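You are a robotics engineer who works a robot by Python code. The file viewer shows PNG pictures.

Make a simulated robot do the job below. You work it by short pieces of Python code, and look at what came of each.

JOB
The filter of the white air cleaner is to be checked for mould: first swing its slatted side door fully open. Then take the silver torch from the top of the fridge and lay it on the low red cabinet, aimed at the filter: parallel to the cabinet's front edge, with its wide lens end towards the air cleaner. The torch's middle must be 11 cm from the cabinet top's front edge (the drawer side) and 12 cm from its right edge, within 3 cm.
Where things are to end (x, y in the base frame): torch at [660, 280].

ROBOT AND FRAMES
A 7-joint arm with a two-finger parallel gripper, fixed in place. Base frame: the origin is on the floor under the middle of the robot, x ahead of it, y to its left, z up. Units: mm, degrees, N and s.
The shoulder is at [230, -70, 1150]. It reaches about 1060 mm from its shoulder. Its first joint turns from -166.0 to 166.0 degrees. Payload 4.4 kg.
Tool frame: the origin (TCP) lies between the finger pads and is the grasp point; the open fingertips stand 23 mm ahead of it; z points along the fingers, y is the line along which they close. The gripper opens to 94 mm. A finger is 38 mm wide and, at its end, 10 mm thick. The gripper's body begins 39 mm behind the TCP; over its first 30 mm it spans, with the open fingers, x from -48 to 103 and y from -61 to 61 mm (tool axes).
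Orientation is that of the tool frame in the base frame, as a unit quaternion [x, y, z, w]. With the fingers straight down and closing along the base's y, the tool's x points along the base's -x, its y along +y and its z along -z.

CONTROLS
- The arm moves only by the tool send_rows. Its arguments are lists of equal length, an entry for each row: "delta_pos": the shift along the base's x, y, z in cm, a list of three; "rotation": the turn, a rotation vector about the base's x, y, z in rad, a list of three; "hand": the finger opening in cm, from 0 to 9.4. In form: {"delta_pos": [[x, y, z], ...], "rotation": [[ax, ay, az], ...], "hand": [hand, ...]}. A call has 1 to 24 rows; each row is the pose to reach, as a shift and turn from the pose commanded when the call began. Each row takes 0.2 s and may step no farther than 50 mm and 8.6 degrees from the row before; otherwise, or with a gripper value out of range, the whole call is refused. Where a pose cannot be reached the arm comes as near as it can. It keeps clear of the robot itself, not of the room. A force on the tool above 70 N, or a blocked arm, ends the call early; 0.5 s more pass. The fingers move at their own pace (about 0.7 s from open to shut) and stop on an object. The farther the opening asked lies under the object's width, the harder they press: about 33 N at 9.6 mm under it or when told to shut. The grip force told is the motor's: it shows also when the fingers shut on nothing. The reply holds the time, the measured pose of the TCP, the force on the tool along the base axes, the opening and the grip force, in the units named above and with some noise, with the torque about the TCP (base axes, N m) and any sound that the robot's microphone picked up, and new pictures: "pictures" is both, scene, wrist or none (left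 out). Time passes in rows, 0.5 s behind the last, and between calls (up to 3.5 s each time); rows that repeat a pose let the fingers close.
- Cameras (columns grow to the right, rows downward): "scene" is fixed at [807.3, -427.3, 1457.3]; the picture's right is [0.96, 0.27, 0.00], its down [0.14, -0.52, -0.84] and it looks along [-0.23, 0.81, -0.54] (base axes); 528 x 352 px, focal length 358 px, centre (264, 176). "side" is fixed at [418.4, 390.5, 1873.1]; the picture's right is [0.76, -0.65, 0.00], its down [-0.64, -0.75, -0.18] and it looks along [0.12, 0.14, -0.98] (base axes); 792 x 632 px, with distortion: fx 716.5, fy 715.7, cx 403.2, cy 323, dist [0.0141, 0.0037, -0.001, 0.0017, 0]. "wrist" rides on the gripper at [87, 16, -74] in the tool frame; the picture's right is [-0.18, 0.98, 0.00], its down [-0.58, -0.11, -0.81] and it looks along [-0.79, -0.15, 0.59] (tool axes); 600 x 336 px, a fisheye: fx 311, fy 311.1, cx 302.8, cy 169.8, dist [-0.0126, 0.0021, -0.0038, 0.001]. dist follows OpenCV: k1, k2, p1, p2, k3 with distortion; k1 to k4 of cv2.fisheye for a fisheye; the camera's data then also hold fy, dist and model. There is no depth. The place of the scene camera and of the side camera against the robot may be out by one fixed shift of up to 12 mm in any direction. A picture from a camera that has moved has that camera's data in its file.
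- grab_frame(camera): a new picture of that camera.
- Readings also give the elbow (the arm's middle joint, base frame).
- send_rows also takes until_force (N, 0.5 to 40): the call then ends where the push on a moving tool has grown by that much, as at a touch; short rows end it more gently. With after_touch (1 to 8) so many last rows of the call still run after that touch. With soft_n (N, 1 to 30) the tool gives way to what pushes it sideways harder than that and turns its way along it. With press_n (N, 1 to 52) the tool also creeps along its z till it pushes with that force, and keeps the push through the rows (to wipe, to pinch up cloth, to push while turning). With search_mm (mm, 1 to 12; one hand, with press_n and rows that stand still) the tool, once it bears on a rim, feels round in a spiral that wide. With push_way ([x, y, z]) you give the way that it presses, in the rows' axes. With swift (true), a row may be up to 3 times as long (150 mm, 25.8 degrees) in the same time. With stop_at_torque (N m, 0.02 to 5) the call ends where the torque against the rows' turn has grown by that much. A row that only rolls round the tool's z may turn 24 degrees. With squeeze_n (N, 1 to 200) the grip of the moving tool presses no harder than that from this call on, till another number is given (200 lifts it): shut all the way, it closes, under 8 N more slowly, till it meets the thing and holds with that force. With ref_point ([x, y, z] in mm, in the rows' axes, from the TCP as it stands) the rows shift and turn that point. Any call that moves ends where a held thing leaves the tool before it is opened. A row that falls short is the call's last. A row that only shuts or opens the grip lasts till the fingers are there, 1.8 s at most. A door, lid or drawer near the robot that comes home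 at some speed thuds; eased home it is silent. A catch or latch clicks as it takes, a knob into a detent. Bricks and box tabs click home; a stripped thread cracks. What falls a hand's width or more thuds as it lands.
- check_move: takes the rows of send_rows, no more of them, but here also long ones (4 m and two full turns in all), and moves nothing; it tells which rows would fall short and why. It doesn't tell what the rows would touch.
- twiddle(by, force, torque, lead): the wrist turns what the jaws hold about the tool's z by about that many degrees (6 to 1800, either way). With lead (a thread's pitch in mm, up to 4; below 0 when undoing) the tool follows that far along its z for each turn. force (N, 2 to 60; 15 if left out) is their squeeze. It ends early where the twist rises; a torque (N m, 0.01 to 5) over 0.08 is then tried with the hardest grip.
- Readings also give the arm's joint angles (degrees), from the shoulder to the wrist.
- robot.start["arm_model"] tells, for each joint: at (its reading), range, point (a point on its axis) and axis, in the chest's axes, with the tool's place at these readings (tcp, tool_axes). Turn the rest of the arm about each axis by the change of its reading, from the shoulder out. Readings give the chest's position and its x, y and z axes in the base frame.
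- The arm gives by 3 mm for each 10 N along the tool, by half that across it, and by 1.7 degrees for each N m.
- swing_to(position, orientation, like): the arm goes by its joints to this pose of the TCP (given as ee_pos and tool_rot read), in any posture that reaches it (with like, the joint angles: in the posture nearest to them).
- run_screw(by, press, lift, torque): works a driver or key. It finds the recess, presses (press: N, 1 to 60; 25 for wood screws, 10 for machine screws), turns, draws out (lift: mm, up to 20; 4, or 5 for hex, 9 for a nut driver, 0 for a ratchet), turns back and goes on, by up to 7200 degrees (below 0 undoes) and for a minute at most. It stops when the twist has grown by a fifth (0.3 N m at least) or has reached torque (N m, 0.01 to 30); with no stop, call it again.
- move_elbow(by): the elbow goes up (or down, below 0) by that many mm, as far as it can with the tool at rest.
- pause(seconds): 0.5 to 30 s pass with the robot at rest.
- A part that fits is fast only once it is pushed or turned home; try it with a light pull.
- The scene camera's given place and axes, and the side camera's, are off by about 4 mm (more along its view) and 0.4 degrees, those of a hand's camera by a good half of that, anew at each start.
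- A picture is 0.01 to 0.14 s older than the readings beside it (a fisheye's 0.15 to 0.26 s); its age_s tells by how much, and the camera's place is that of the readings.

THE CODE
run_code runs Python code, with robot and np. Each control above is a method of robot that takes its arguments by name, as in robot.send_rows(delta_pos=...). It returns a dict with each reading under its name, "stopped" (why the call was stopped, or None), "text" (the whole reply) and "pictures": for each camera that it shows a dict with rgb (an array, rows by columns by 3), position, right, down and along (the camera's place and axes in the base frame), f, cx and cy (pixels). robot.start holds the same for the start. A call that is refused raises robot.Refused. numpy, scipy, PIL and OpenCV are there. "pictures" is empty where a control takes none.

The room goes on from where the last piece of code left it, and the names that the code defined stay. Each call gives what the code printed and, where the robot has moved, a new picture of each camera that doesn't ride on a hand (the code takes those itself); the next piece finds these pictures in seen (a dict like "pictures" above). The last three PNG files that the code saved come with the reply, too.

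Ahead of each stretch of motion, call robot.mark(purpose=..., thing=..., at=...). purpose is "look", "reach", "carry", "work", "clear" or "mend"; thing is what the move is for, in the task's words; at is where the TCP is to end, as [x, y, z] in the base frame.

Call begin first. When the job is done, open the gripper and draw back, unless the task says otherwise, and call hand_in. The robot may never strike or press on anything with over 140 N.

Request:
begin()

```text
The code runs in /workdir/runs/start0.
clock: 0.0
ee_pos: [629.5, -96.8, 1211.6]
tool_rot: [-0.001, 1.0, 0.0, -0.001]
contact_force: [-0.2, 0.8, -0.4]
moment: [0.01, -0.02, -0.01]
grip_width: 93.9
gripper_force: 0.2
joint angles: [2.8, 0.9, -1.1, 127.8, 0.0, 51.3, -3.9]
elbow: [281.6, -74.2, 1618.1]
chest position: [231.1, -0.7, 1149.2]
chest axes: [[1.0, 0.0004, -0.0011], [-0.0004, 1.0, 0.0003], [0.0011, -0.0003, 1.0]]
at 0 s; pictures: scene, side
```

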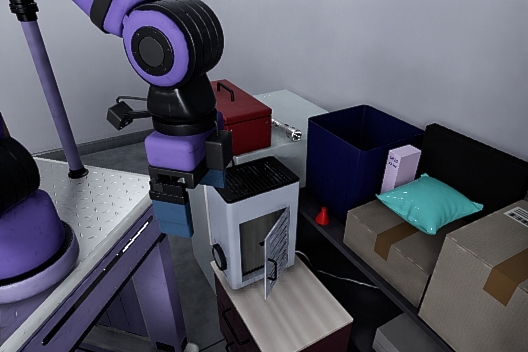

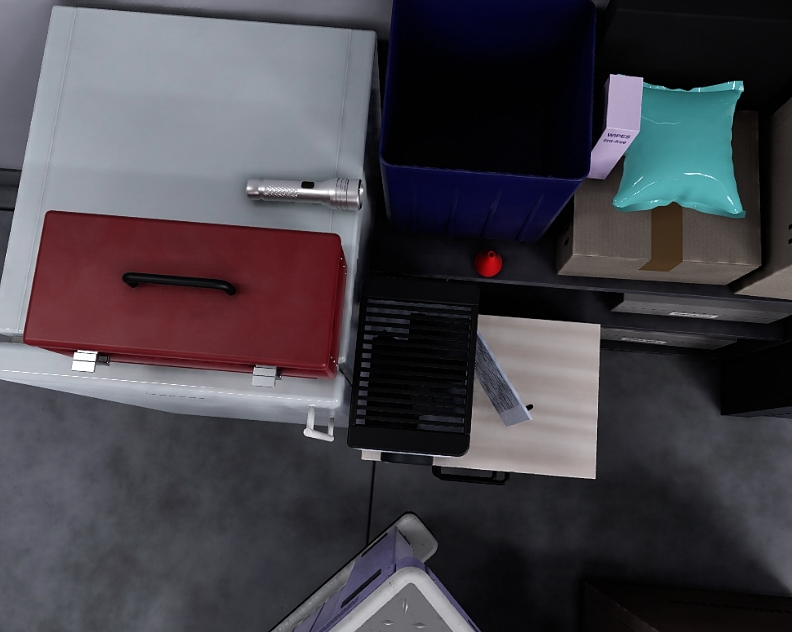

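```python
import cv2, json
from PIL import Image
s=robot.start
print({k:v for k,v in s.items() if k not in('pictures','text')})
for k,p in s['pictures'].items():
    print(k,{a:b for a,b in p.items() if a!='rgb'})
def save(img,name,box=None,sc=1):
    im=Image.fromarray(np.asarray(img).astype(np.uint8))
    if box: im=im.crop(box)
    im=im.resize((int(im.width*sc),int(im.height*sc)),Image.BICUBIC)
    im.save(name)
w=robot.grab_frame(camera='wrist')
print(w.keys())
W0=w['pictures']['wrist']
print({a:b for a,b in W0.items() if a!='rgb'})
save(W0['rgb'],'w.png',sc=2)
save(s['pictures']['scene']['rgb'],'a.png',(180,70,380,352),4)
save(s['pictures']['side']['rgb'],'b.png',(330,260,630,510),4)
```

```text
{'stopped': None, 'clock': 0.0, 'ee_pos': [629.5, -96.8, 1211.6], 'tool_rot': [-0.001, 1.0, 0.0, -0.001], 'contact_force': [-0.2, 0.8, -0.4], 'moment': [0.01, -0.02, -0.01], 'grip_width': 93.9, 'gripper_force': 0.2, 'joint angles': [2.8, 0.9, -1.1, 127.8, 0.0, 51.3, -3.9], 'elbow': [281.6, -74.2, 1618.1], 'chest position': [231.1, -0.7, 1149.2], 'chest axes': [[1.0, 0.0004, -0.0011], [-0.0004, 1.0, 0.0003], [0.0011, -0.0003, 1.0]], 'arm_model': {'at': [2.75, 0.93, -1.07, 127.78, 0.02, 51.29, -3.86], 'range': [[-164.0, 164.0], [-84.0, 118.0], [-147.0, 147.0], [2.0, 147.0], [-164.0, 164.0], [-115.0, 115.0], [-172.0, 172.0]], 'point': [[-1.1, -69.7, -159.4], [-1.3, -69.7, 0.6], [0.8, -69.8, 140.5], [47.5, -72.7, 466.3], [176.7, -81.4, 416.3], [395.9, -96.1, 240.7], [396.0, -96.2, 170.7]], 'axis': [[0.0011, -0.0003, -1.0], [0.048, 0.9988, -0.0002], [0.0151, -0.0005, 0.9999], [0.0667, 0.9978, -0.0005], [0.7792, -0.0524, -0.6245], [0.0669, 0.9978, -0.0003], [0.0011, -0.0003, -1.0]], 'slides': [False, False, False, False, False, False, False], 'tcp': [396.1, -96.2, 63.7], 'tool_axes':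 [[-1.0, -0.0005, -0.0011], [-0.0005, 1.0, -0.0003], [0.0011, -0.0003, -1.0]]}}
scene {'position': array([ 807.3, -427.3, 1457.3]), 'right': array([0.9634, 0.2682, 0.    ]), 'down': array([ 0.1442, -0.5181, -0.8431]), 'along': array([-0.2261,  0.8122, -0.5378]), 'f': 358.3, 'cx': 264.0, 'cy': 176.0, 'age_s': 0.045}
wrist {'position': array([ 541.5,  -80.7, 1286.3]), 'right': array([ 1.820e-01,  9.833e-01, -2.000e-04]), 'down': array([ 0.583 , -0.1078,  0.8053]), 'along': array([ 0.7919, -0.1467, -0.5928]), 'f': 311.0, 'cx': 302.8, 'cy': 169.8, 'fy': 311.1, 'dist': array([-0.0126,  0.0021, -0.0038,  0.001 ]), 'model': 'fisheye', 'age_s': 0.159}
side {'position': array([ 418.4,  390.5, 1873.1]), 'right': array([ 0.7617, -0.648 ,  0.    ]), 'down': array([-0.6369, -0.7487, -0.1836]), 'along': array([ 0.119 ,  0.1399, -0.983 ]), 'f': 716.5, 'cx': 403.2, 'cy': 323.0, 'fy': 715.7, 'dist': array([ 0.0141,  0.0037, -0.001 ,  0.0017,  0.    ]), 'model': 'radial', 'age_s': 0.035}
dict_keys(['stopped', 'text', 'taken', 'pictures'])
{'position': array([ 541.5,  -80.7, 1286.3]), 'right': array([ 1.820e-01,  9.833e-01, -2.000e-04]), 'down': array([ 0.583 , -0.1078,  0.8053]), 'along': array([ 0.7919, -0.1467, -0.5928]), 'f': 311.0, 'cx': 302.8, 'cy': 169.8, 'fy': 311.1, 'dist': array([-0.0126,  0.0021, -0.0038,  0.001 ]), 'model': 'fisheye', 'age_s': 0.159}
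at 0 s; pictures: w.png, a.png, b.png
```

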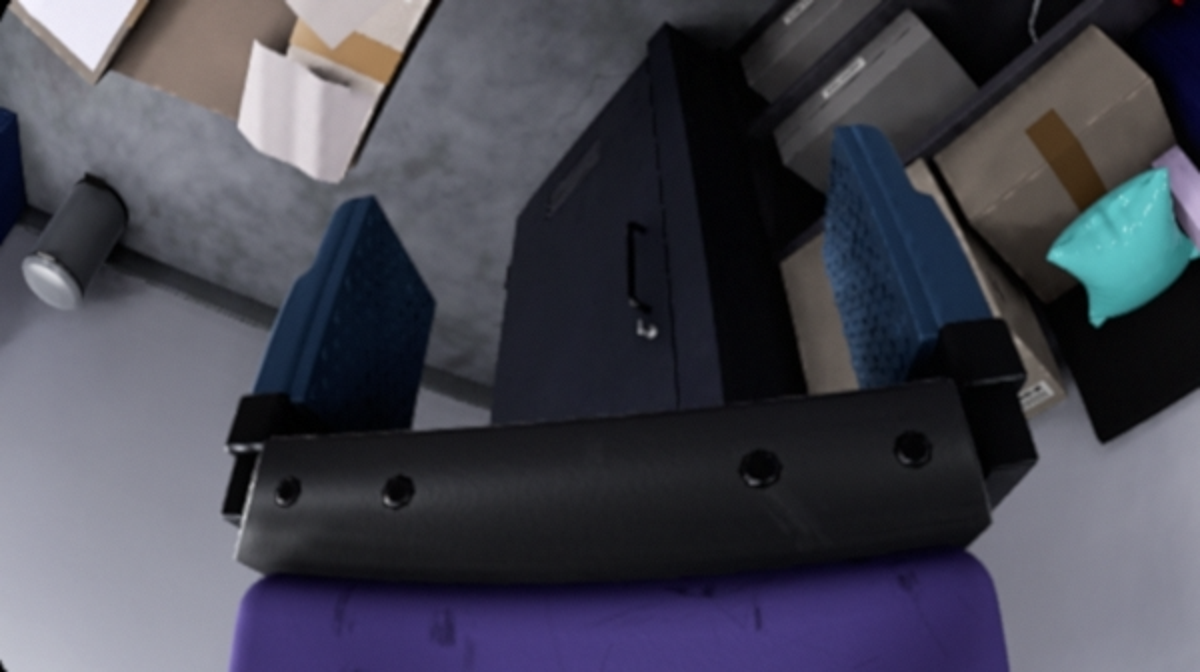

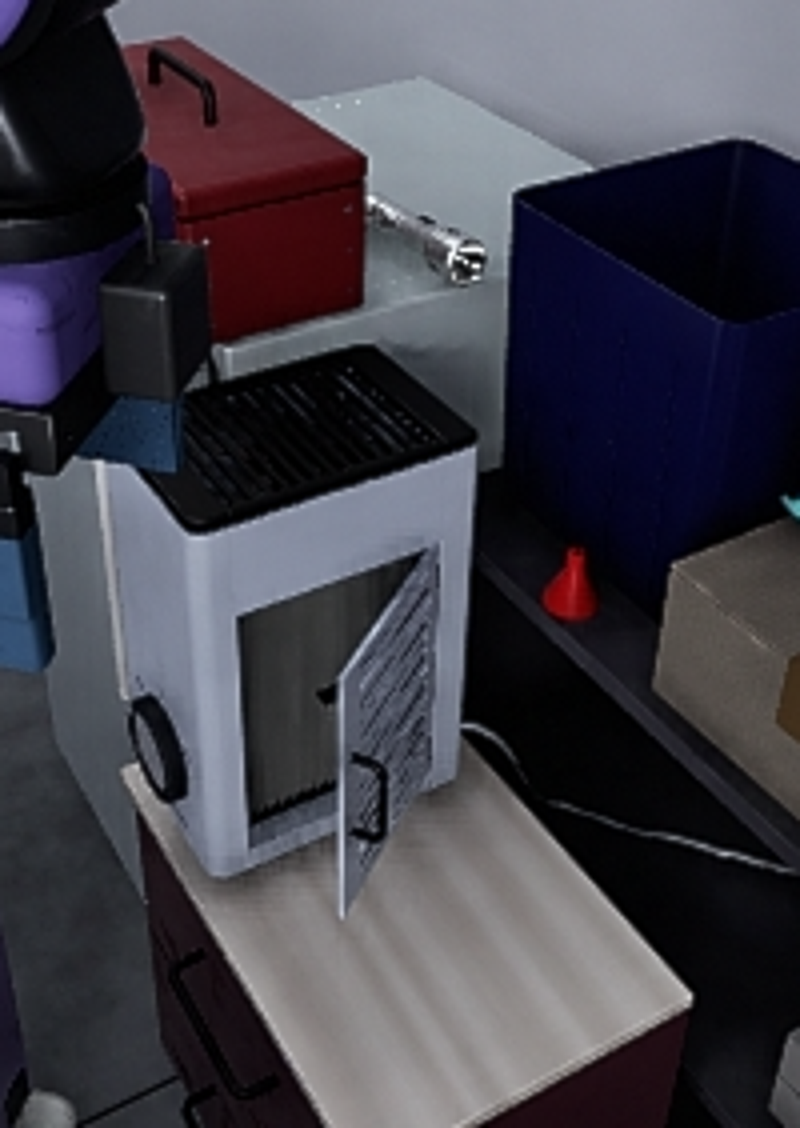

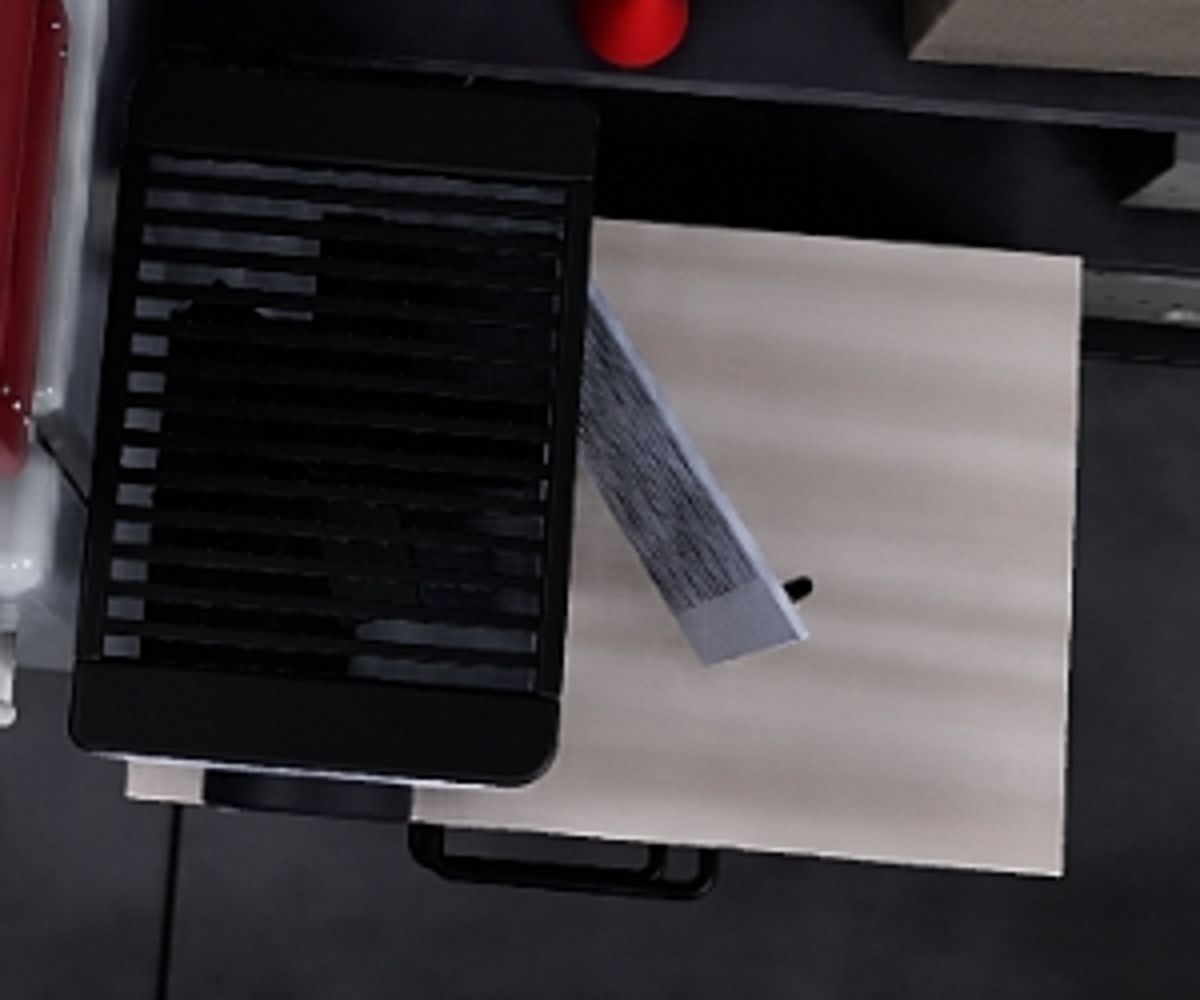

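```python
from scipy.spatial.transform import Rotation as R
S0=s['pictures']['scene']; D0=s['pictures']['side']
def Kof(c): return np.array([[c['f'],0,c['cx']],[0,c.get('fy',c['f']),c['cy']],[0,0,1.]])
def ray(c,u,v):
    p=np.array([[[u,v]]],float)
    if c.get('model')=='fisheye': n=cv2.fisheye.undistortPoints(p,Kof(c),np.array(c['dist'],float))[0,0]
    elif 'dist' in c: n=cv2.undistortPoints(p,Kof(c),np.array(c['dist'],float))[0,0]
    else: n=np.array([(u-c['cx'])/c['f'],(v-c['cy'])/c['f']])
    d=n[0]*np.array(c['right'])+n[1]*np.array(c['down'])+np.array(c['along'])
    return np.array(c['position'],float),d/np.linalg.norm(d)
def proj(c,P):
    P=np.atleast_2d(np.array(P,float))-np.array(c['position'])
    X=np.stack([P@np.array(c['right']),P@np.array(c['down']),P@np.array(c['along'])],1)
    if c.get('model')=='fisheye':
        r=np.hypot(X[:,0],X[:,1]); th=np.arctan2(r,X[:,2]); k=c['dist']
        td=th*(1+k[0]*th**2+k[1]*th**4+k[2]*th**6+k[3]*th**8)
        return np.stack([c['cx']+c['f']*td*X[:,0]/r,c['cy']+c['fy']*td*X[:,1]/r],1)
    return cv2.projectPoints(X,np.zeros(3),np.zeros(3),Kof(c),np.array(c.get('dist',np.zeros(5)),float))[0][:,0]
def onz(c,u,v,z):
    o,d=ray(c,u,v); return o+d*(z-o[2])/d[2]
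def tri(*obs):
    A=np.zeros((3,3));b=np.zeros(3);rs=[ray(*o) for o in obs]
    for o,d in rs:
        M=np.eye(3)-np.outer(d,d);A+=M;b+=M@o
    P=np.linalg.solve(A,b)
    return P.round(1),[round(float(np.linalg.norm(np.cross(P-o,d))),1) for o,d in rs]
def a2(u,v): return (S0,180+u/4-.5,70+v/4-.5)
def b2(u,v): return (D0,330+u/4-.5,260+v/4-.5)
print('cab back right',tri(a2(692,998),b2(1081,258)))
print('cab front left',tri(a2(122,768),b2(127,797)))
print('door top free',tri(a2(341,675),b2(806,636)))
print('door bottom free',tri(a2(343,918),b2(708,666)))
print('cleaner top front right',tri(a2(200,535),b2(550,785)))
print('cleaner top back right',tri(a2(480,438),b2(600,100)))
print('handle top',tri(a2(384,765),b2(806,585)))
print('lens',tri(a2(467,263),(D0,361,194)))
save(S0['rgb'],'a.png',(250,190,310,310),10)
save(D0['rgb'],'b.png',(220,140,400,260),6)
save(S0['rgb'],'c.png',(250,95,330,165),12)
```

```text
cab back right (array([886.1, 335.3, 464.6]), [0.0, 0.0])
cab front left (array([355.1, 440.4, 467.5]), [1.0, 1.0])
door top free (array([605.3, 307.3, 761.9]), [0.3, 0.3])
door bottom free (array([605.8, 307.7, 499.6]), [1.0, 1.0])
cleaner top front right (array([490.4, 334.3, 842.6]), [2.7, 2.7])
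cleaner top back right (array([663.8, 507.2, 847.8]), [1.5, 1.5])
handle top (array([635.4, 316.4, 671.9]), [0.4, 0.4])
lens (array([610.9, 711.7, 895.9]), [1.8, 1.8])
at 0 s; pictures: a.png, b.png, c.png
```

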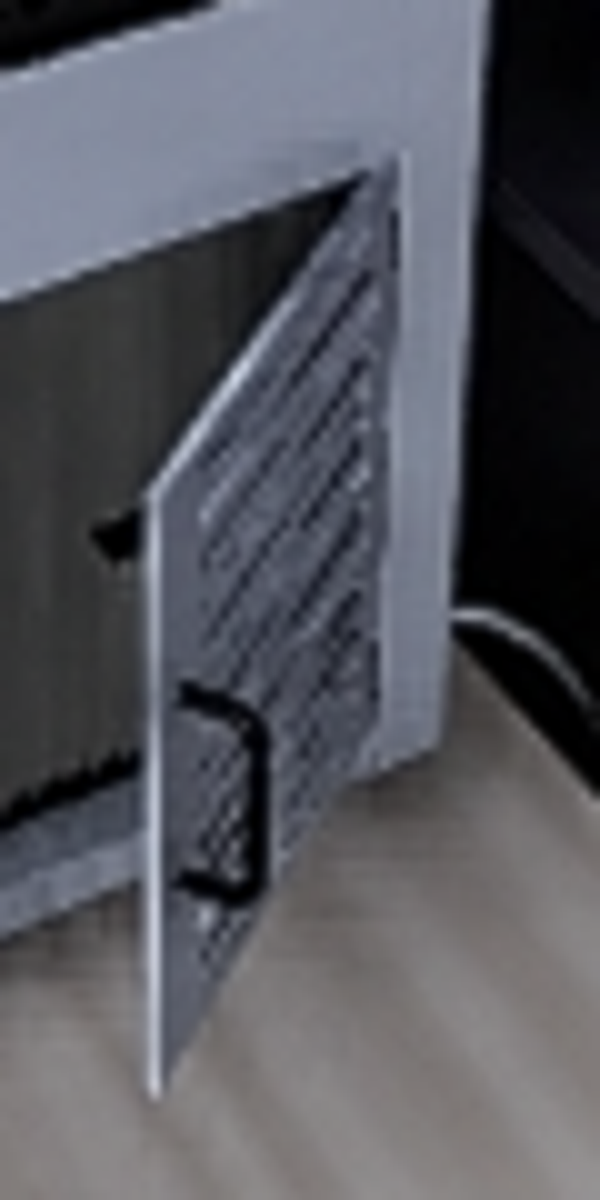

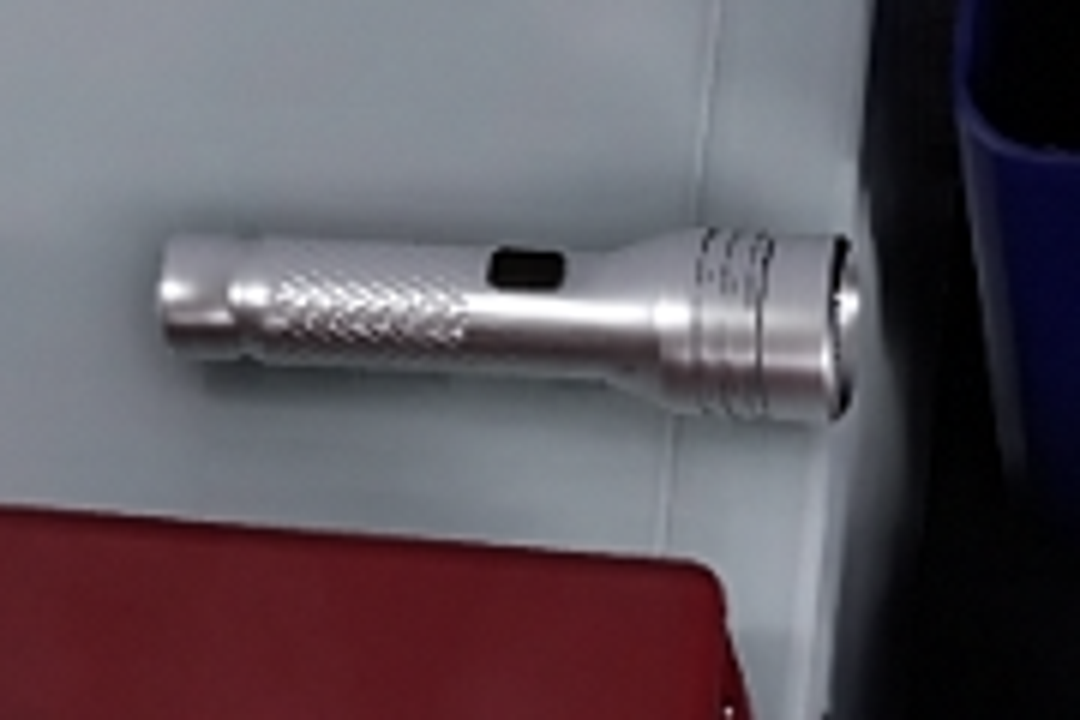

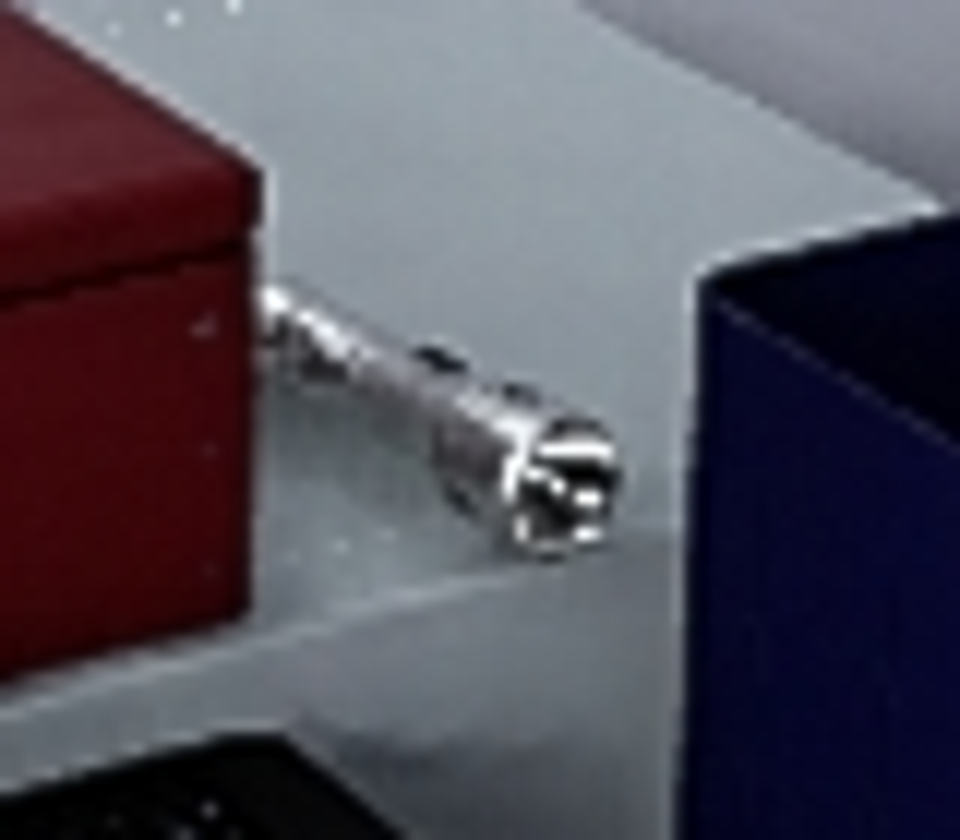

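```python
def a3(u,v): return (S0,250+u/10-.5,190+v/10-.5)
def b3(u,v): return (D0,220+u/6-.5,140+v/6-.5)
def c3(u,v): return (S0,250+u/12-.5,95+v/12-.5)
zc=466
FL=onz(*b2(127,797),zc);FR=onz(*b2(1062,877),zc);BR=onz(*b2(1081,258),zc)
print(FL,FR,BR)
eu=(FR-FL);eu/=np.linalg.norm(eu);ev=(BR-FR);ev/=np.linalg.norm(ev)
print(eu,ev,np.degrees(np.arctan2(eu[1],eu[0])),np.degrees(np.arctan2(ev[1],ev[0])),np.linalg.norm(FR-FL),np.linalg.norm(BR-FR))
print('target',FR-120*eu+110*ev)
print('hinge top',onz(*a3(385,165),762), 'door top edge',onz(*b2(594,288),762),onz(*b2(804,636),762))
print('hinge bottom',onz(*a3(378,725),499.6))
print('opening front top',onz(*a2(238,616),763))
print('cleaner bottom',onz(*a3(441,745),zc),onz(*a2(225,878),zc))
print('switch',tri(b3(526,268),c3(438,357)))
print('lens',tri(b3(845,326),c3(565,487)))
print('toolbox top back right',tri(b3(718,568),c3(262,175)))
print('toolbox bottom back right',tri((D0,347,262),c3(250,612)))
print('toolbox top front right',tri((D0,335,372),a2(183,198)))
print('bin near-left corner',tri((D0,383,163),a2(513,193)))
print('bin near-right corner',tri((D0,587,178),a2(730,322)))
print('fridge back right',tri((D0,376,31),a2(600,166)))
print('fridge back left',tri((D0,52,6),a2(420,76)))
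print('funnel',tri((D0,492,254),a2(576,549)))
print('box corner',tri((D0,573,252),a2(672,563)))
for z in (885,895):
    print(z,'torch',onz(*b3(160,296),z),onz(*b3(845,328),z), np.linalg.norm(onz(*b3(400,240),z)-onz(*b3(394,368),z)),np.linalg.norm(onz(*b3(790,232),z)-onz(*b3(782,420),z)))
# handle: vertical line through (635,316)
for uv in [(258,730),(258,890),(182,690),(182,880)]:
    o,d=ray(*a3(*uv)); 
    t=(317-o[1])/d[1]; print(uv,o+t*d)
save(D0['rgb'],'a.png',None,2)
save(S0['rgb'],'b.png',None,3)
```

```text
[354.14514943 440.05013701 466.        ] [671.41201905 121.27011173 466.        ] [885.63347142 335.37452218 466.        ]
[ 0.70542258 -0.70878698  0.        ] [0.70729997 0.70691353 0.        ] -45.136306411964206 44.984343677698945 449.754345257888 302.8721334645812
target [664.56430694 284.08503846 466.        ]
hinge top [636.44983701 471.87665734 762.        ] door top edge [633.6974683  462.00372165 762.        ] [604.99973294 307.90517851 762.        ]
hinge bottom [640.59393086 485.27180381 499.6       ]
opening front top [514.21461629 347.41221074 763.        ]
cleaner bottom [659.45034409 513.74772962 466.        ] [490.82554644 346.86879206 466.        ]
switch (array([560.1, 769.1, 907. ]), [1.5, 1.5])
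lens (array([611.1, 712.8, 895.8]), [1.0, 1.0])
toolbox top back right (array([ 533.7,  651.4, 1009.2]), [1.6, 1.6])
toolbox bottom back right (array([532.8, 652.2, 874.2]), [3.0, 3.0])
toolbox top front right (array([ 420.8,  520. , 1015.6]), [0.0, 0.0])
bin near-left corner (array([647.5, 702. , 970.5]), [0.6, 0.6])
bin near-right corner (array([836.3, 509.1, 974.9]), [1.9, 1.9])
fridge back right (array([734.4, 844.4, 963.2]), [32.6, 32.6])
fridge back left (array([ 445.8, 1260.7,  871.4]), [3.4, 3.4])
funnel (array([743.7, 546.8, 726.1]), [1.0, 1.0])
box corner (array([821.7, 458.1, 794.6]), [1.4, 1.4])
885 torch [492.70222469 830.13271246 885.        ] [613.90483625 716.41285065 885.        ] 32.63052595953223 47.84849772616841
895 torch [491.95025399 825.68343898 895.        ] [611.92624263 713.11447143 895.        ] 32.30029090276135 47.3642502033857
(258, 730) [635.12586838 317.         664.03541867]
(258, 890) [636.32948043 317.         595.07059338]
(182, 690) [611.56379741 317.         674.21398007]
(182, 880) [612.03337891 317.         592.21674161]
at 0 s; pictures: a.png, b.png
```

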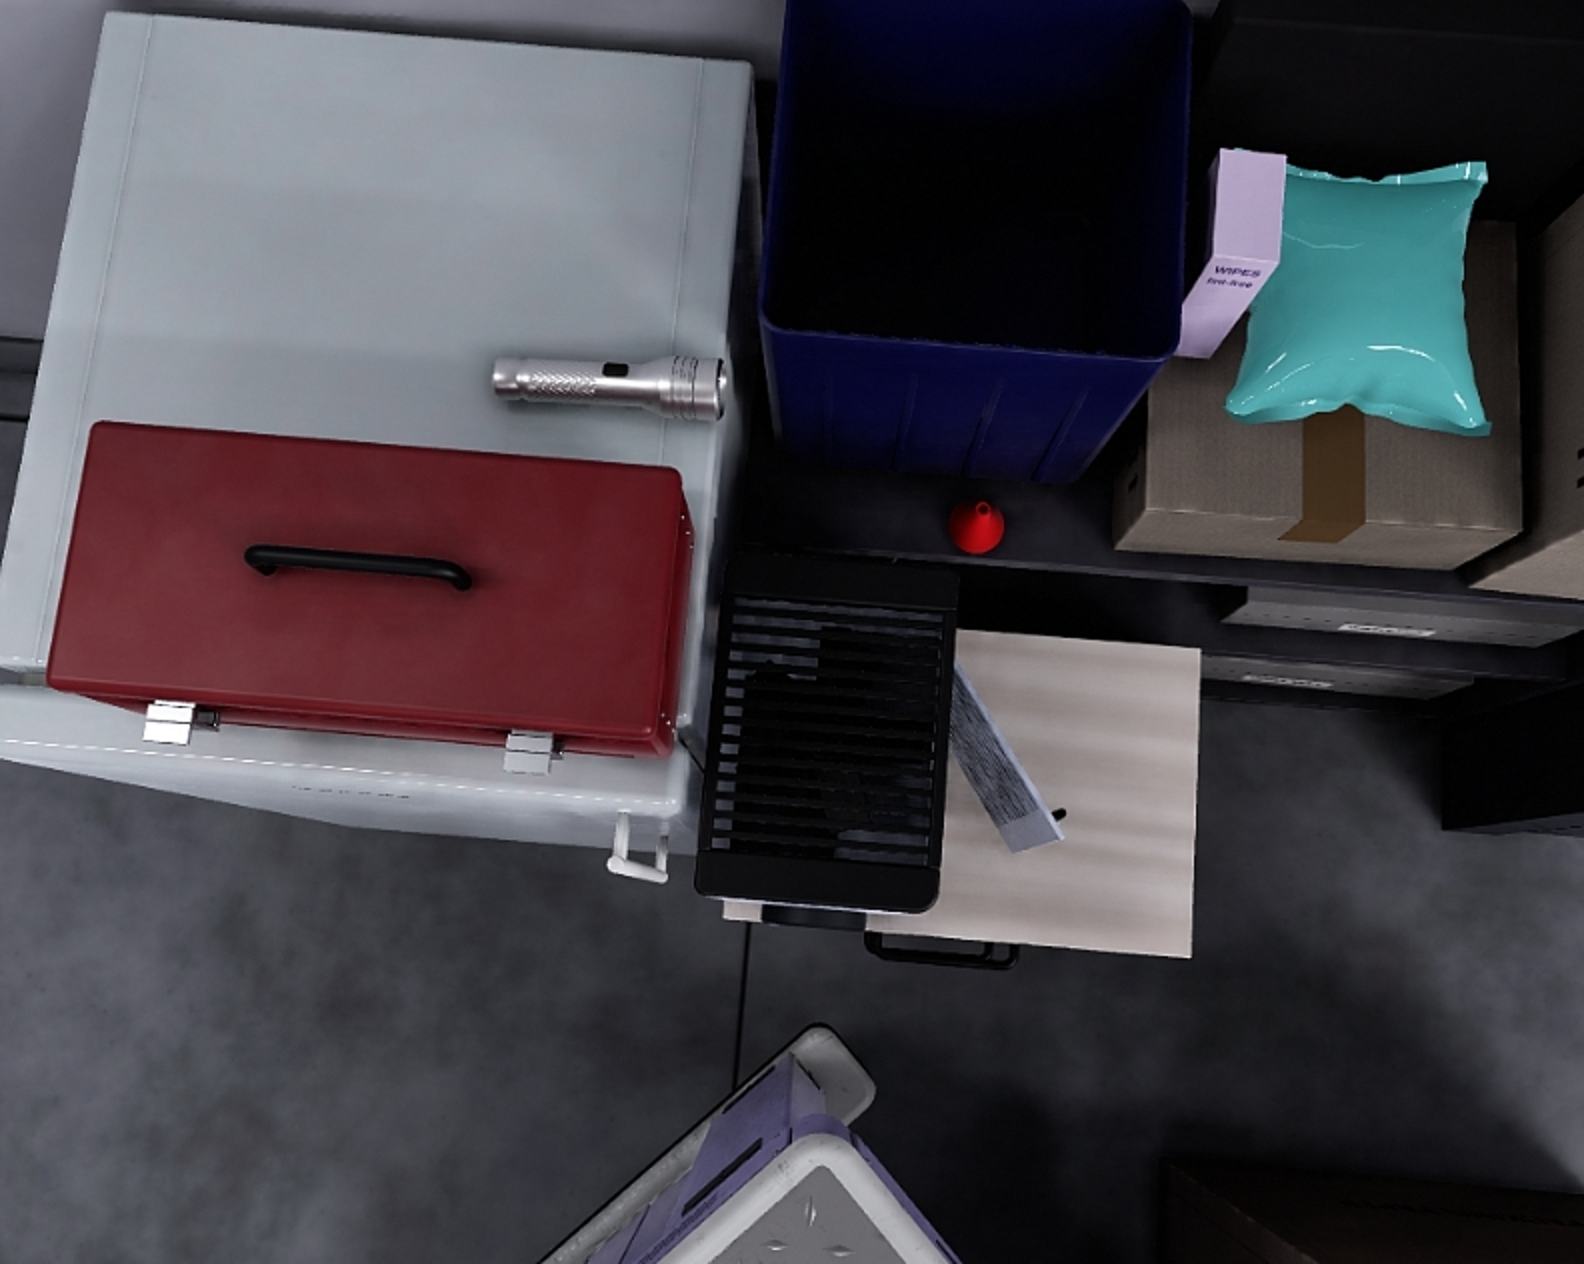

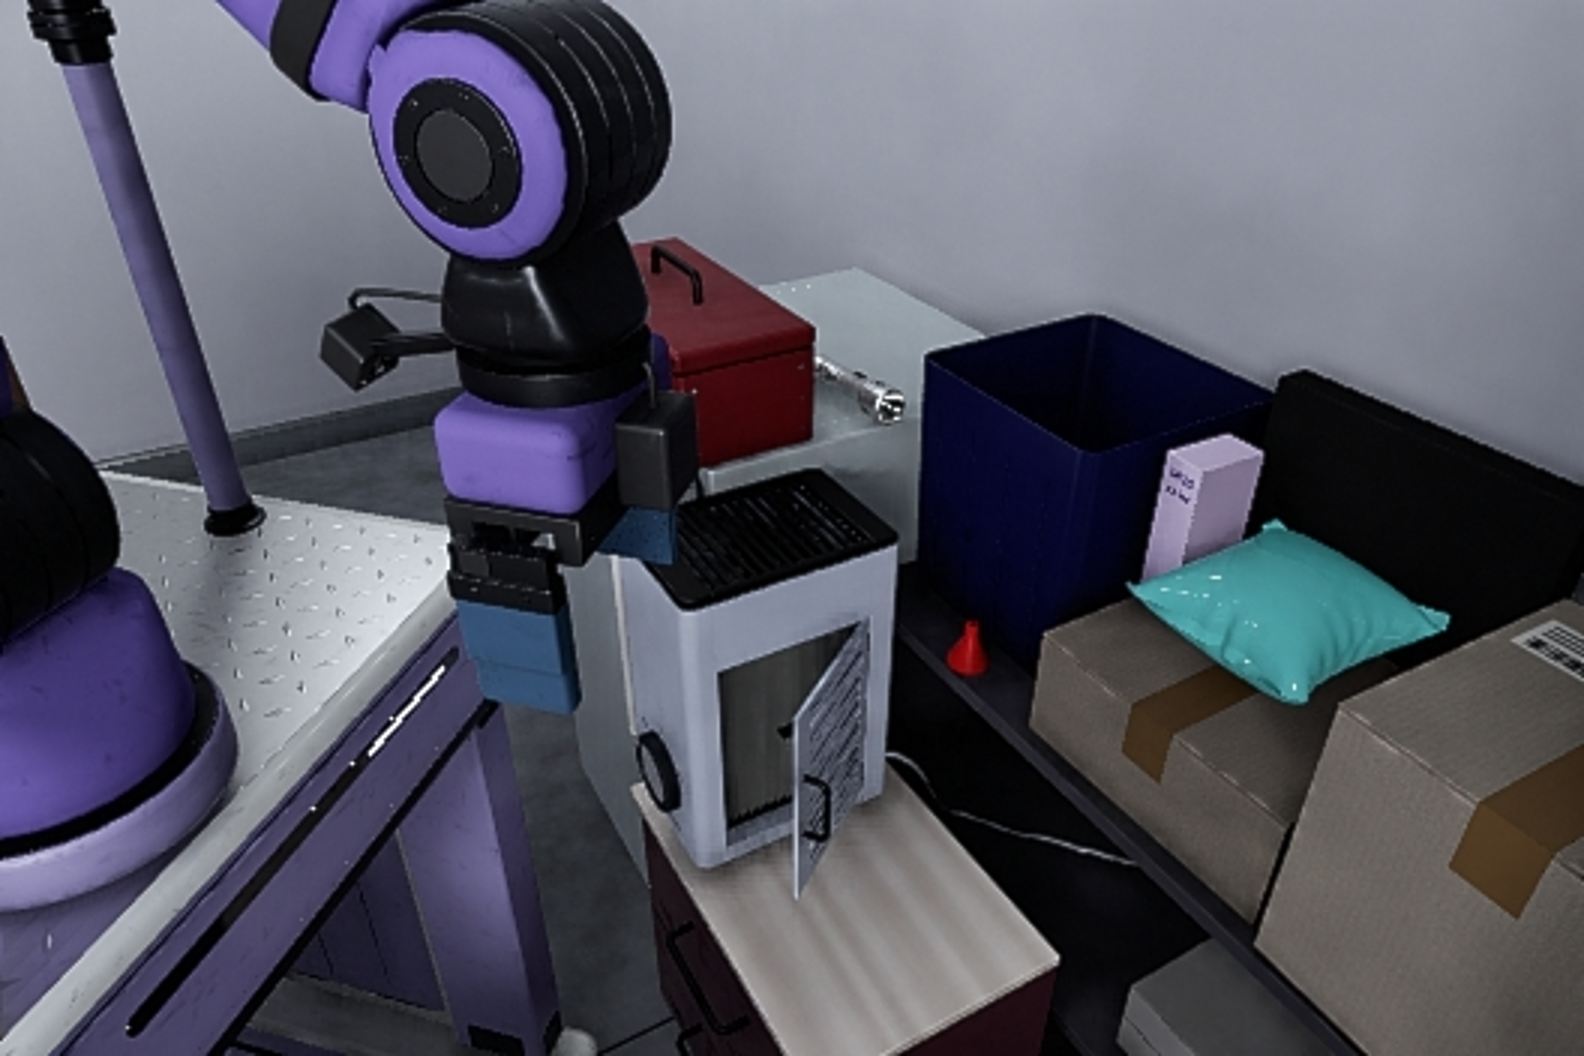

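```python
from scipy.spatial.transform import Slerp
from scipy.interpolate import CubicSpline, PchipInterpolator
U=np.array([1,-1,0])/2**.5; V=np.array([1,1,0])/2**.5; Z=np.array([0,0,1.])
def uvz(P): P=np.array(P,float); return np.array([P@U,P@V,P[...,2]]).T.round(1)
def xyz(u,v,z): return u*U+v*V+z*Z
def down(az):
    a=np.radians(az); x=np.array([np.cos(a),np.sin(a),0]); z=-Z
    return R.from_matrix(np.stack([x,np.cross(z,x),z],1))
cmd={'p':np.array(s['ee_pos'],float),'R':R.from_quat(s['tool_rot']),'h':9.4}
def rows(Ps,Rs,Hs):
    return dict(delta_pos=[((np.array(p)-cmd['p'])/10).tolist() for p in Ps],rotation=[(r*cmd['R'].inv()).as_rotvec().tolist() for r in Rs],hand=[float(h) for h in Hs])
def steps(Ps,Rs):
    P=[cmd['p']]+list(Ps);Q=[cmd['R']]+list(Rs)
    return max(np.linalg.norm(P[i+1]-P[i]) for i in range(len(Ps))),max(np.degrees((Q[i+1]*Q[i].inv()).magnitude()) for i in range(len(Ps)))
def send(Ps,Rs,Hs,**k):
    r=robot.send_rows(**rows(Ps,Rs,Hs),**k)
    if r['stopped']: cmd.update(p=np.array(r['ee_pos'],float),R=R.from_quat(r['tool_rot']))
    else: cmd.update(p=np.array(Ps[-1],float),R=Rs[-1])
    cmd['h']=Hs[-1]
    print(r['text']); return r
def prof(n,a=0.25):
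    t=np.linspace(0,1,1001); v=np.minimum(1,np.minimum(t,1-t)/a); v=np.sin(v*np.pi/2)
    c=np.cumsum(v);c/=c[-1]; return np.interp(np.arange(1,n+1)/n,t,c)
def bez(C,ss):
    C=np.array(C,float); t=np.linspace(0,1,401)[:,None]
    from math import comb
    n=len(C)-1; B=sum(comb(n,i)*t**i*(1-t)**(n-i)*C[i] for i in range(n+1))
    L=np.r_[0,np.cumsum(np.linalg.norm(np.diff(B,axis=0),axis=1))]
    return [np.array([np.interp(x*L[-1],L,B[:,k]) for k in range(3)]) for x in ss]
AM=s['arm_model']; CH=np.array(s['chest position']); CA=np.array(s['chest axes']).T
def fk(q):
    Rm=np.eye(3);t=np.zeros(3);pts=[];axs=[]
    for i in range(7):
        p=np.array(AM['point'][i]);a=np.array(AM['axis'][i]);a=a/np.linalg.norm(a)
        pts.append(CH+CA@(Rm@p+t));axs.append(CA@Rm@a)
        Ri=R.from_rotvec(a*np.radians(q[i]-AM['at'][i])).as_matrix()
        t=t+Rm@(p-Ri@p);Rm=Rm@Ri
    return CH+CA@(Rm@np.array(AM['tcp'])+t),CA@Rm@np.array(AM['tool_axes']).T,np.array(pts),np.array(axs)
print(fk(s['joint angles'])[0])
for j4 in (2,8,12,16,20,25,30,35,40,50):
    q=list(s['joint angles']);q[3]=j4;p=fk(q)[2];print(j4,np.linalg.norm(p[5]-p[1]).round(1))
H=np.array([636,474,0.]); az0=259.45
def ddir(az): return np.array([np.cos(np.radians(az)),np.sin(np.radians(az)),0])
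P1=H+146*ddir(az0)+Z*820
ss=prof(18)
Ps=bez([cmd['p'],P1+np.array([0,-60,170]),P1],ss);Rs=[down(180+(az0-180)*x) for x in ss];Hs=[9.4+(4.0-9.4)*min(1,x*1.5) for x in ss]
print(P1,steps(Ps,Rs));print(robot.check_move(**rows(Ps,Rs,Hs))['text'])
chk=[P1]+[H+146*ddir(a)+Z*752 for a in (az0,280,300,320,345)]
print(robot.check_move(**rows(chk,[down(a) for a in (az0,az0,280,300,320,345)],[4]*6))['text'])
# overlay
im=cv2.resize(S0['rgb'],None,fx=4,fy=4,interpolation=cv2.INTER_CUBIC)
def dot(im,c,P,sc,col=(255,255,0),r=3):
    for p in proj(c,P): cv2.circle(im,(int((p[0]+.5)*sc),int((p[1]+.5)*sc)),r,col,-1)
T=lambda pts:cmd['p']+cmd['R'].apply(pts)
dot(im,S0,T([[x,y,23] for x in(-19,19) for y in(-57,-47,47,57)]),4)
dot(im,S0,T([[x,y,z] for x in(-48,103) for y in(-61,61) for z in (-39,-69)]),4,(0,255,0))
dot(im,S0,fk(s['joint angles'])[2][5:],4,(255,0,0))
save(im,'a.png',(200,0,1100,1000))
print('pillow',[uvz(tri((D0,613,207),(S0,377,194))[0]),uvz(tri((D0,745,216),(S0,434,234))[0])])
```

```text
[ 627.06411961  -97.34998652 1212.52217085]
2 881.3
8 883.7
12 883.9
16 883.1
20 881.2
25 877.3
30 871.8
35 864.6
40 855.7
50 833.2
[609.26834787 330.46805661 820.        ] (np.float64(39.99970971449278), np.float64(5.393915693689402))
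every row is in reach
every row is in reach
pillow [array([300.9, 961.6, 860.1]), array([494.8, 963.2, 858.2])]
at 0 s; pictures: scene, side, a.png
```

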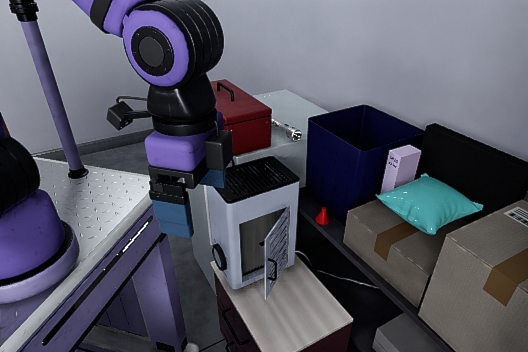

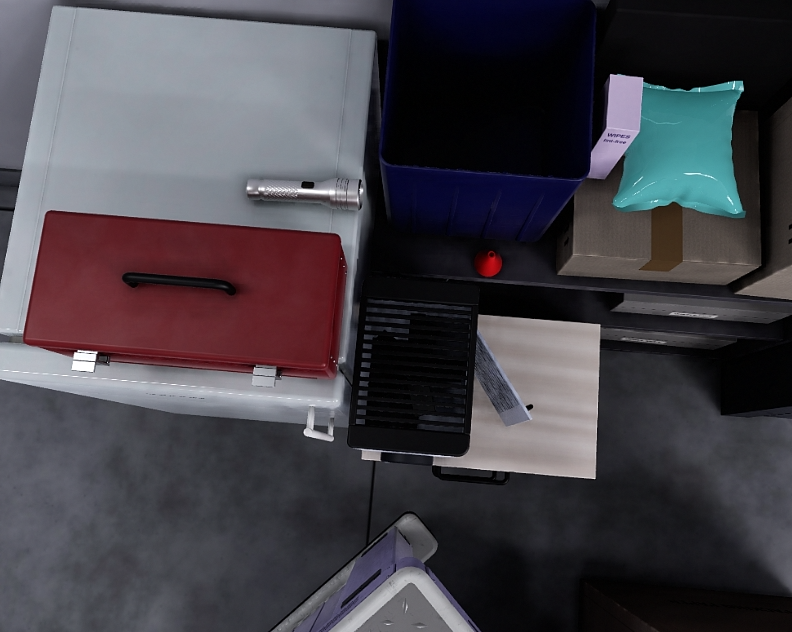

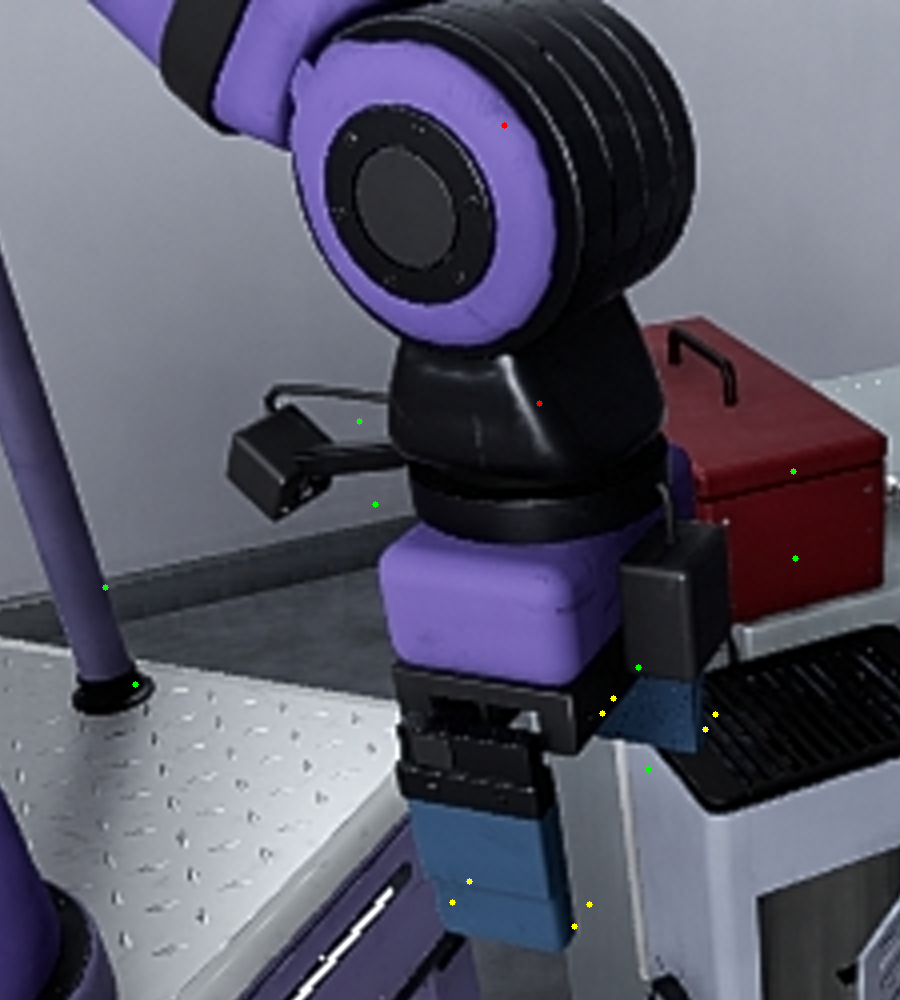

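```python
P1=H+146*ddir(az0)+Z*828
robot.mark(purpose='reach',thing='slatted side door of the air cleaner',at=(H+146*ddir(az0)+Z*757).round().tolist())
ss=prof(17)
Ps=bez([cmd['p'],P1+np.array([0,-60,170]),P1],ss);Rs=[down(180+(az0-180)*x) for x in ss];Hs=[9.4+(4.0-9.4)*min(1,x*1.5) for x in ss]
r1=send(Ps,Rs,Hs)
def grab(c): return robot.grab_frame(camera=c)['pictures'][c]
W1=grab('wrist');S1=grab('scene');D1=grab('side')
im=cv2.resize(W1['rgb'],None,fx=2.5,fy=2.5,interpolation=cv2.INTER_CUBIC)
dot(im,W1,[[605,307.9,762],[636,474,762],[605.8,307.7,499.6],[636,474,499.6],[635.4,316.4,671.9],[514.2,347.4,763]],2.5)
save(im,'a.png')
```

```text
clock: 4.5
ee_pos: [608.2, 332.0, 828.6]
tool_rot: [-0.637, 0.771, 0.0, -0.002]
contact_force: [-0.5, 0.1, 0.5]
moment: [0.01, 0.02, 0.03]
grip_width: 39.9
gripper_force: 0.2
joint angles: [-38.4, 54.1, 10.3, 110.9, -28.5, 17.5, -7.5]
elbow: [540.3, 184.9, 1389.9]
joints allow a turn about the tool's z of: [260.0, -200.0]
chest position: [232.0, 0.7, 1149.6]
chest axes: [[1.0, 0.0, -0.0013], [0.0, 1.0, -0.0005], [0.0013, 0.0005, 1.0]]
at 4 s; pictures: scene, side, a.png
```

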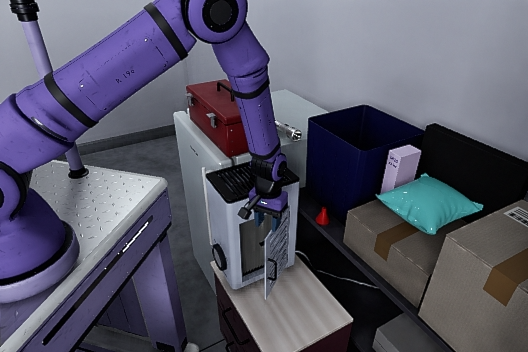

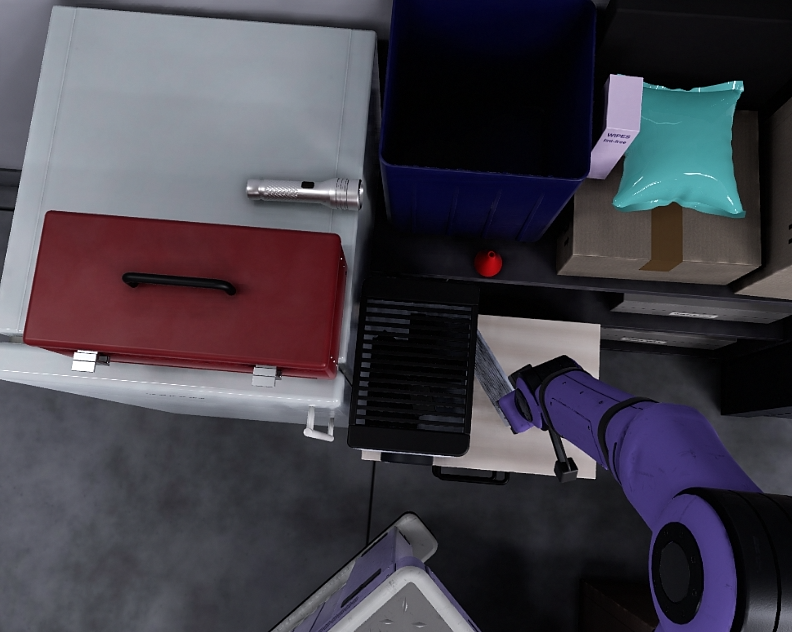

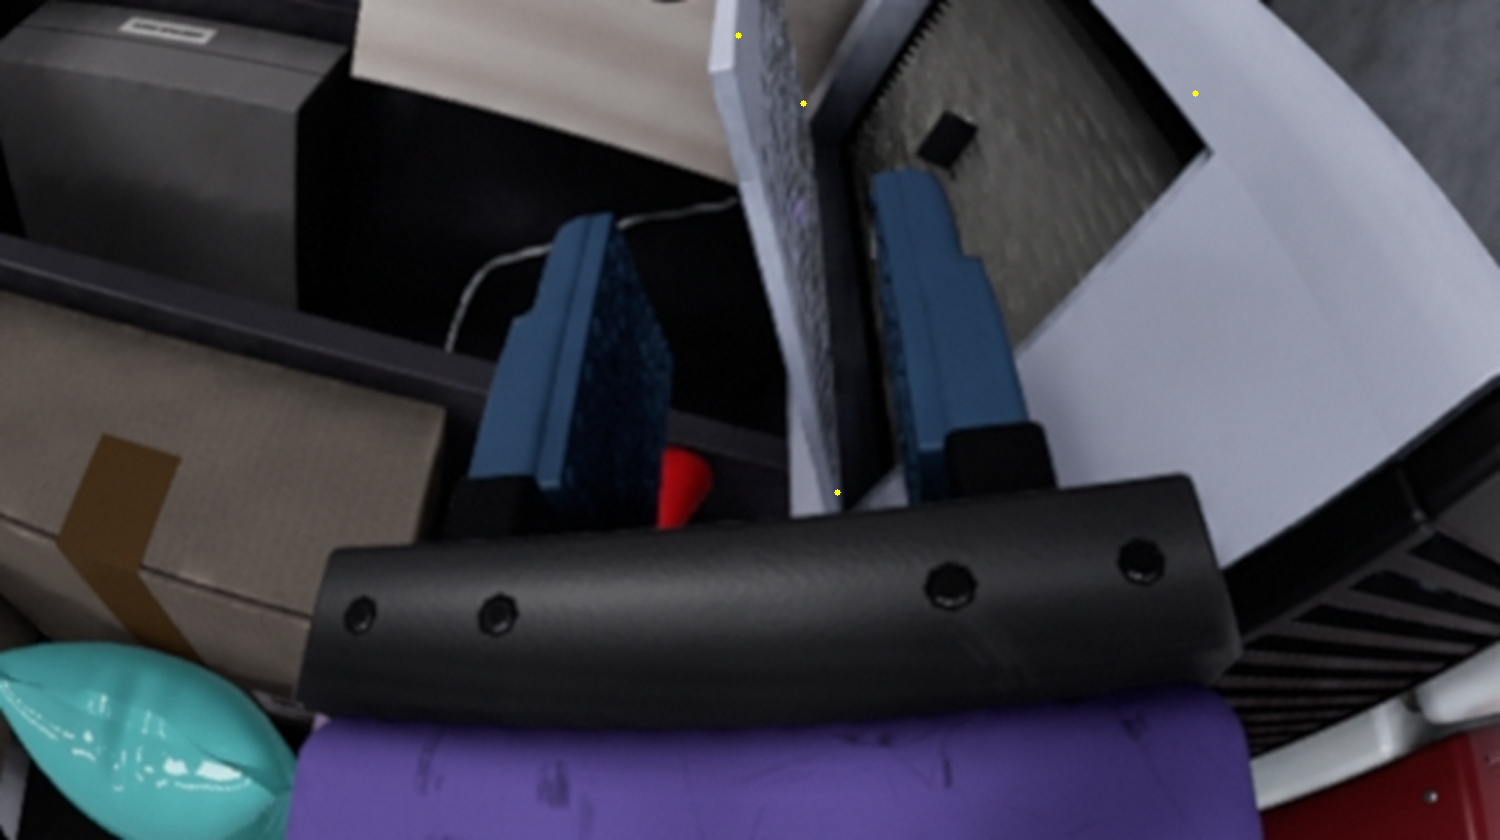

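```python
from scipy.optimize import least_squares
def adj(c,dp,dr):
    c=dict(c);Q=R.from_rotvec(np.radians(dr));c['position']=np.array(c['position'])+dp
    for k in('right','down','along'): c[k]=Q.apply(np.array(c[k]))
    return c
def adjw(c,dp,dr):
    M=np.stack([c['right'],c['down'],c['along']],1); return adj(c,M@dp,M@dr)
w1=lambda u,v:(W1,u/2.5-.5,v/2.5-.5)
OBS={'doortop':[('s',a3(152,497)),('d',b2(804,636)),('w',w1(721,69))],
'BR':[('s',a2(692,998)),('d',b2(1081,258)),('w',w1(351,76))],
'box':[('s',a2(672,563)),('d',(D0,573,252)),('w',w1(446,406))],
'open':[('s',a2(238,616)),('w',w1(1211,152))],
'FL':[('s',a2(122,768)),('d',b2(127,797))],
'doorbot':[('s',a3(156,1100)),('d',b2(708,666))],
'switch':[('s',c3(438,357)),('d',b3(526,268))],
'lens':[('s',c3(565,487)),('d',b3(845,326))],
'funnel':[('s',a2(576,549)),('d',(D0,492,254))],
'tbox':[('s',c3(262,175)),('d',b3(718,568))]}
p0=np.array(s['ee_pos']);R0=R.from_quat(s['tool_rot'])
sf=lambda u,v:(S0,(u+200)/4-.5,v/4-.5)
KN=[(p0+R0.apply([-19,-57,23]),'s',sf(560,951)),(p0+R0.apply([19,-57,23]),'s',sf(440,928)),(p0+R0.apply([-19,47,23]),'s',sf(695,752))]
def cam(x,t,c):
    if t=='s': return adj(c,x[0:3]+x[3:6],x[6:9])
    if t=='d': return adj(c,x[0:3]+x[9:12],x[12:15])
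    return adjw(c,x[15:18],x[18:21])
SIG=np.r_[[6]*3,[3]*3,[.3]*3,[3]*3,[.3]*3,[1.5]*3,[.2]*3]
def BA():
    names=list(OBS)
    def res(x):
        o=[x[:21]/SIG]
        for i,n in enumerate(names):
            for t,(c,u,v) in OBS[n]: o.append((proj(cam(x,t,c),x[21+3*i:24+3*i])[0]-[u,v])/(0.7 if t!='w' else 1.0))
        for P,t,(c,u,v) in KN: o.append((proj(cam(x,t,c),P)[0]-[u,v])/1.5)
        return np.concatenate(o)
    x0=np.r_[np.zeros(21),np.concatenate([tri(*[o for t,o in OBS[n]])[0] for n in names])]
    sol=least_squares(res,x0,x_scale=1.0,diff_step=None)
    print(sol.cost,sol.x[:21].reshape(-1,3).round(2))
    pts={n:sol.x[21+3*i:24+3*i] for i,n in enumerate(names)}
    for n in pts: print(n,pts[n].round(1),uvz(pts[n]))
    return sol.x[:21],pts
X,PT=BA()
def C(t,o): return (cam(X,t,o[0]),o[1],o[2])
zt=PT['doortop'][2]
print('hinge',tri(C('s',a3(385,165)),C('w',w1(834,512))),onz(*C('s',a3(385,165)),zt),onz(*C('w',w1(834,512)),zt),onz(*C('d',b2(594,288)),zt))
print('edge',onz(*C('w',w1(797,372)),zt),onz(*C('w',w1(709,69)),zt),onz(*C('w',w1(733,68)),zt))
print('opening top edge',[uvz(onz(*C('w',w1(*p)),PT['open'][2])) for p in [(1211,152),(1020,355),(895,470),(850,508)]])
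```

```text
693.3782604828714 [[-8.30e-01  1.41e+01  3.81e+00]
 [-1.02e+00 -3.15e+00  5.64e+00]
 [-1.56e+00  1.60e-01 -1.03e+00]
 [ 8.10e-01  6.68e+00 -4.69e+00]
 [-5.00e-02 -1.00e-02  5.80e-01]
 [ 3.10e+00  2.39e+00 -2.50e+00]
 [-9.50e-01  1.30e-01  1.00e-02]]
doortop [613.7 328.8 738. ] [201.4 666.5 738. ]
BR [905.2 354.7 433. ] [389.2 890.9 433. ]
box [851.8 491.4 685.7] [254.8 949.7 685.7]
open [466.2 446.6 672.7] [ 13.9 645.5 672.7]
FL [352.  460.4 421.6] [-76.6 574.5 421.6]
doorbot [611.3 325.3 450. ] [202.2 662.3 450. ]
switch [564.7 808.  863.2] [-172.1  970.6  863.2]
lens [617.7 749.  853.3] [-92.9 966.4 853.3]
funnel [755.8 576.3 679.9] [126.9 941.9 679.9]
tbox [537.7 683.3 975.5] [-103.   863.3  975.5]
hinge (array([642.6, 471.9, 762.5]), [16.3, 16.3]) [646.60555381 478.45747462 738.00788196] [652.59020861 544.71071693 738.00788196] [637.67667025 485.50498659 738.00788196]
edge [636.28597237 445.55766777 738.00788196] [617.98871542 329.31082325 738.00788196] [612.59313089 331.22549502 738.00788196]
opening top edge [array([  8.6, 643.3, 672.7]), array([  5.3, 779.8, 672.7]), array([  7.4, 891.9, 672.7]), array([  9.7, 940.5, 672.7])]
at 4 s; pictures: none, as the robot has not moved
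```

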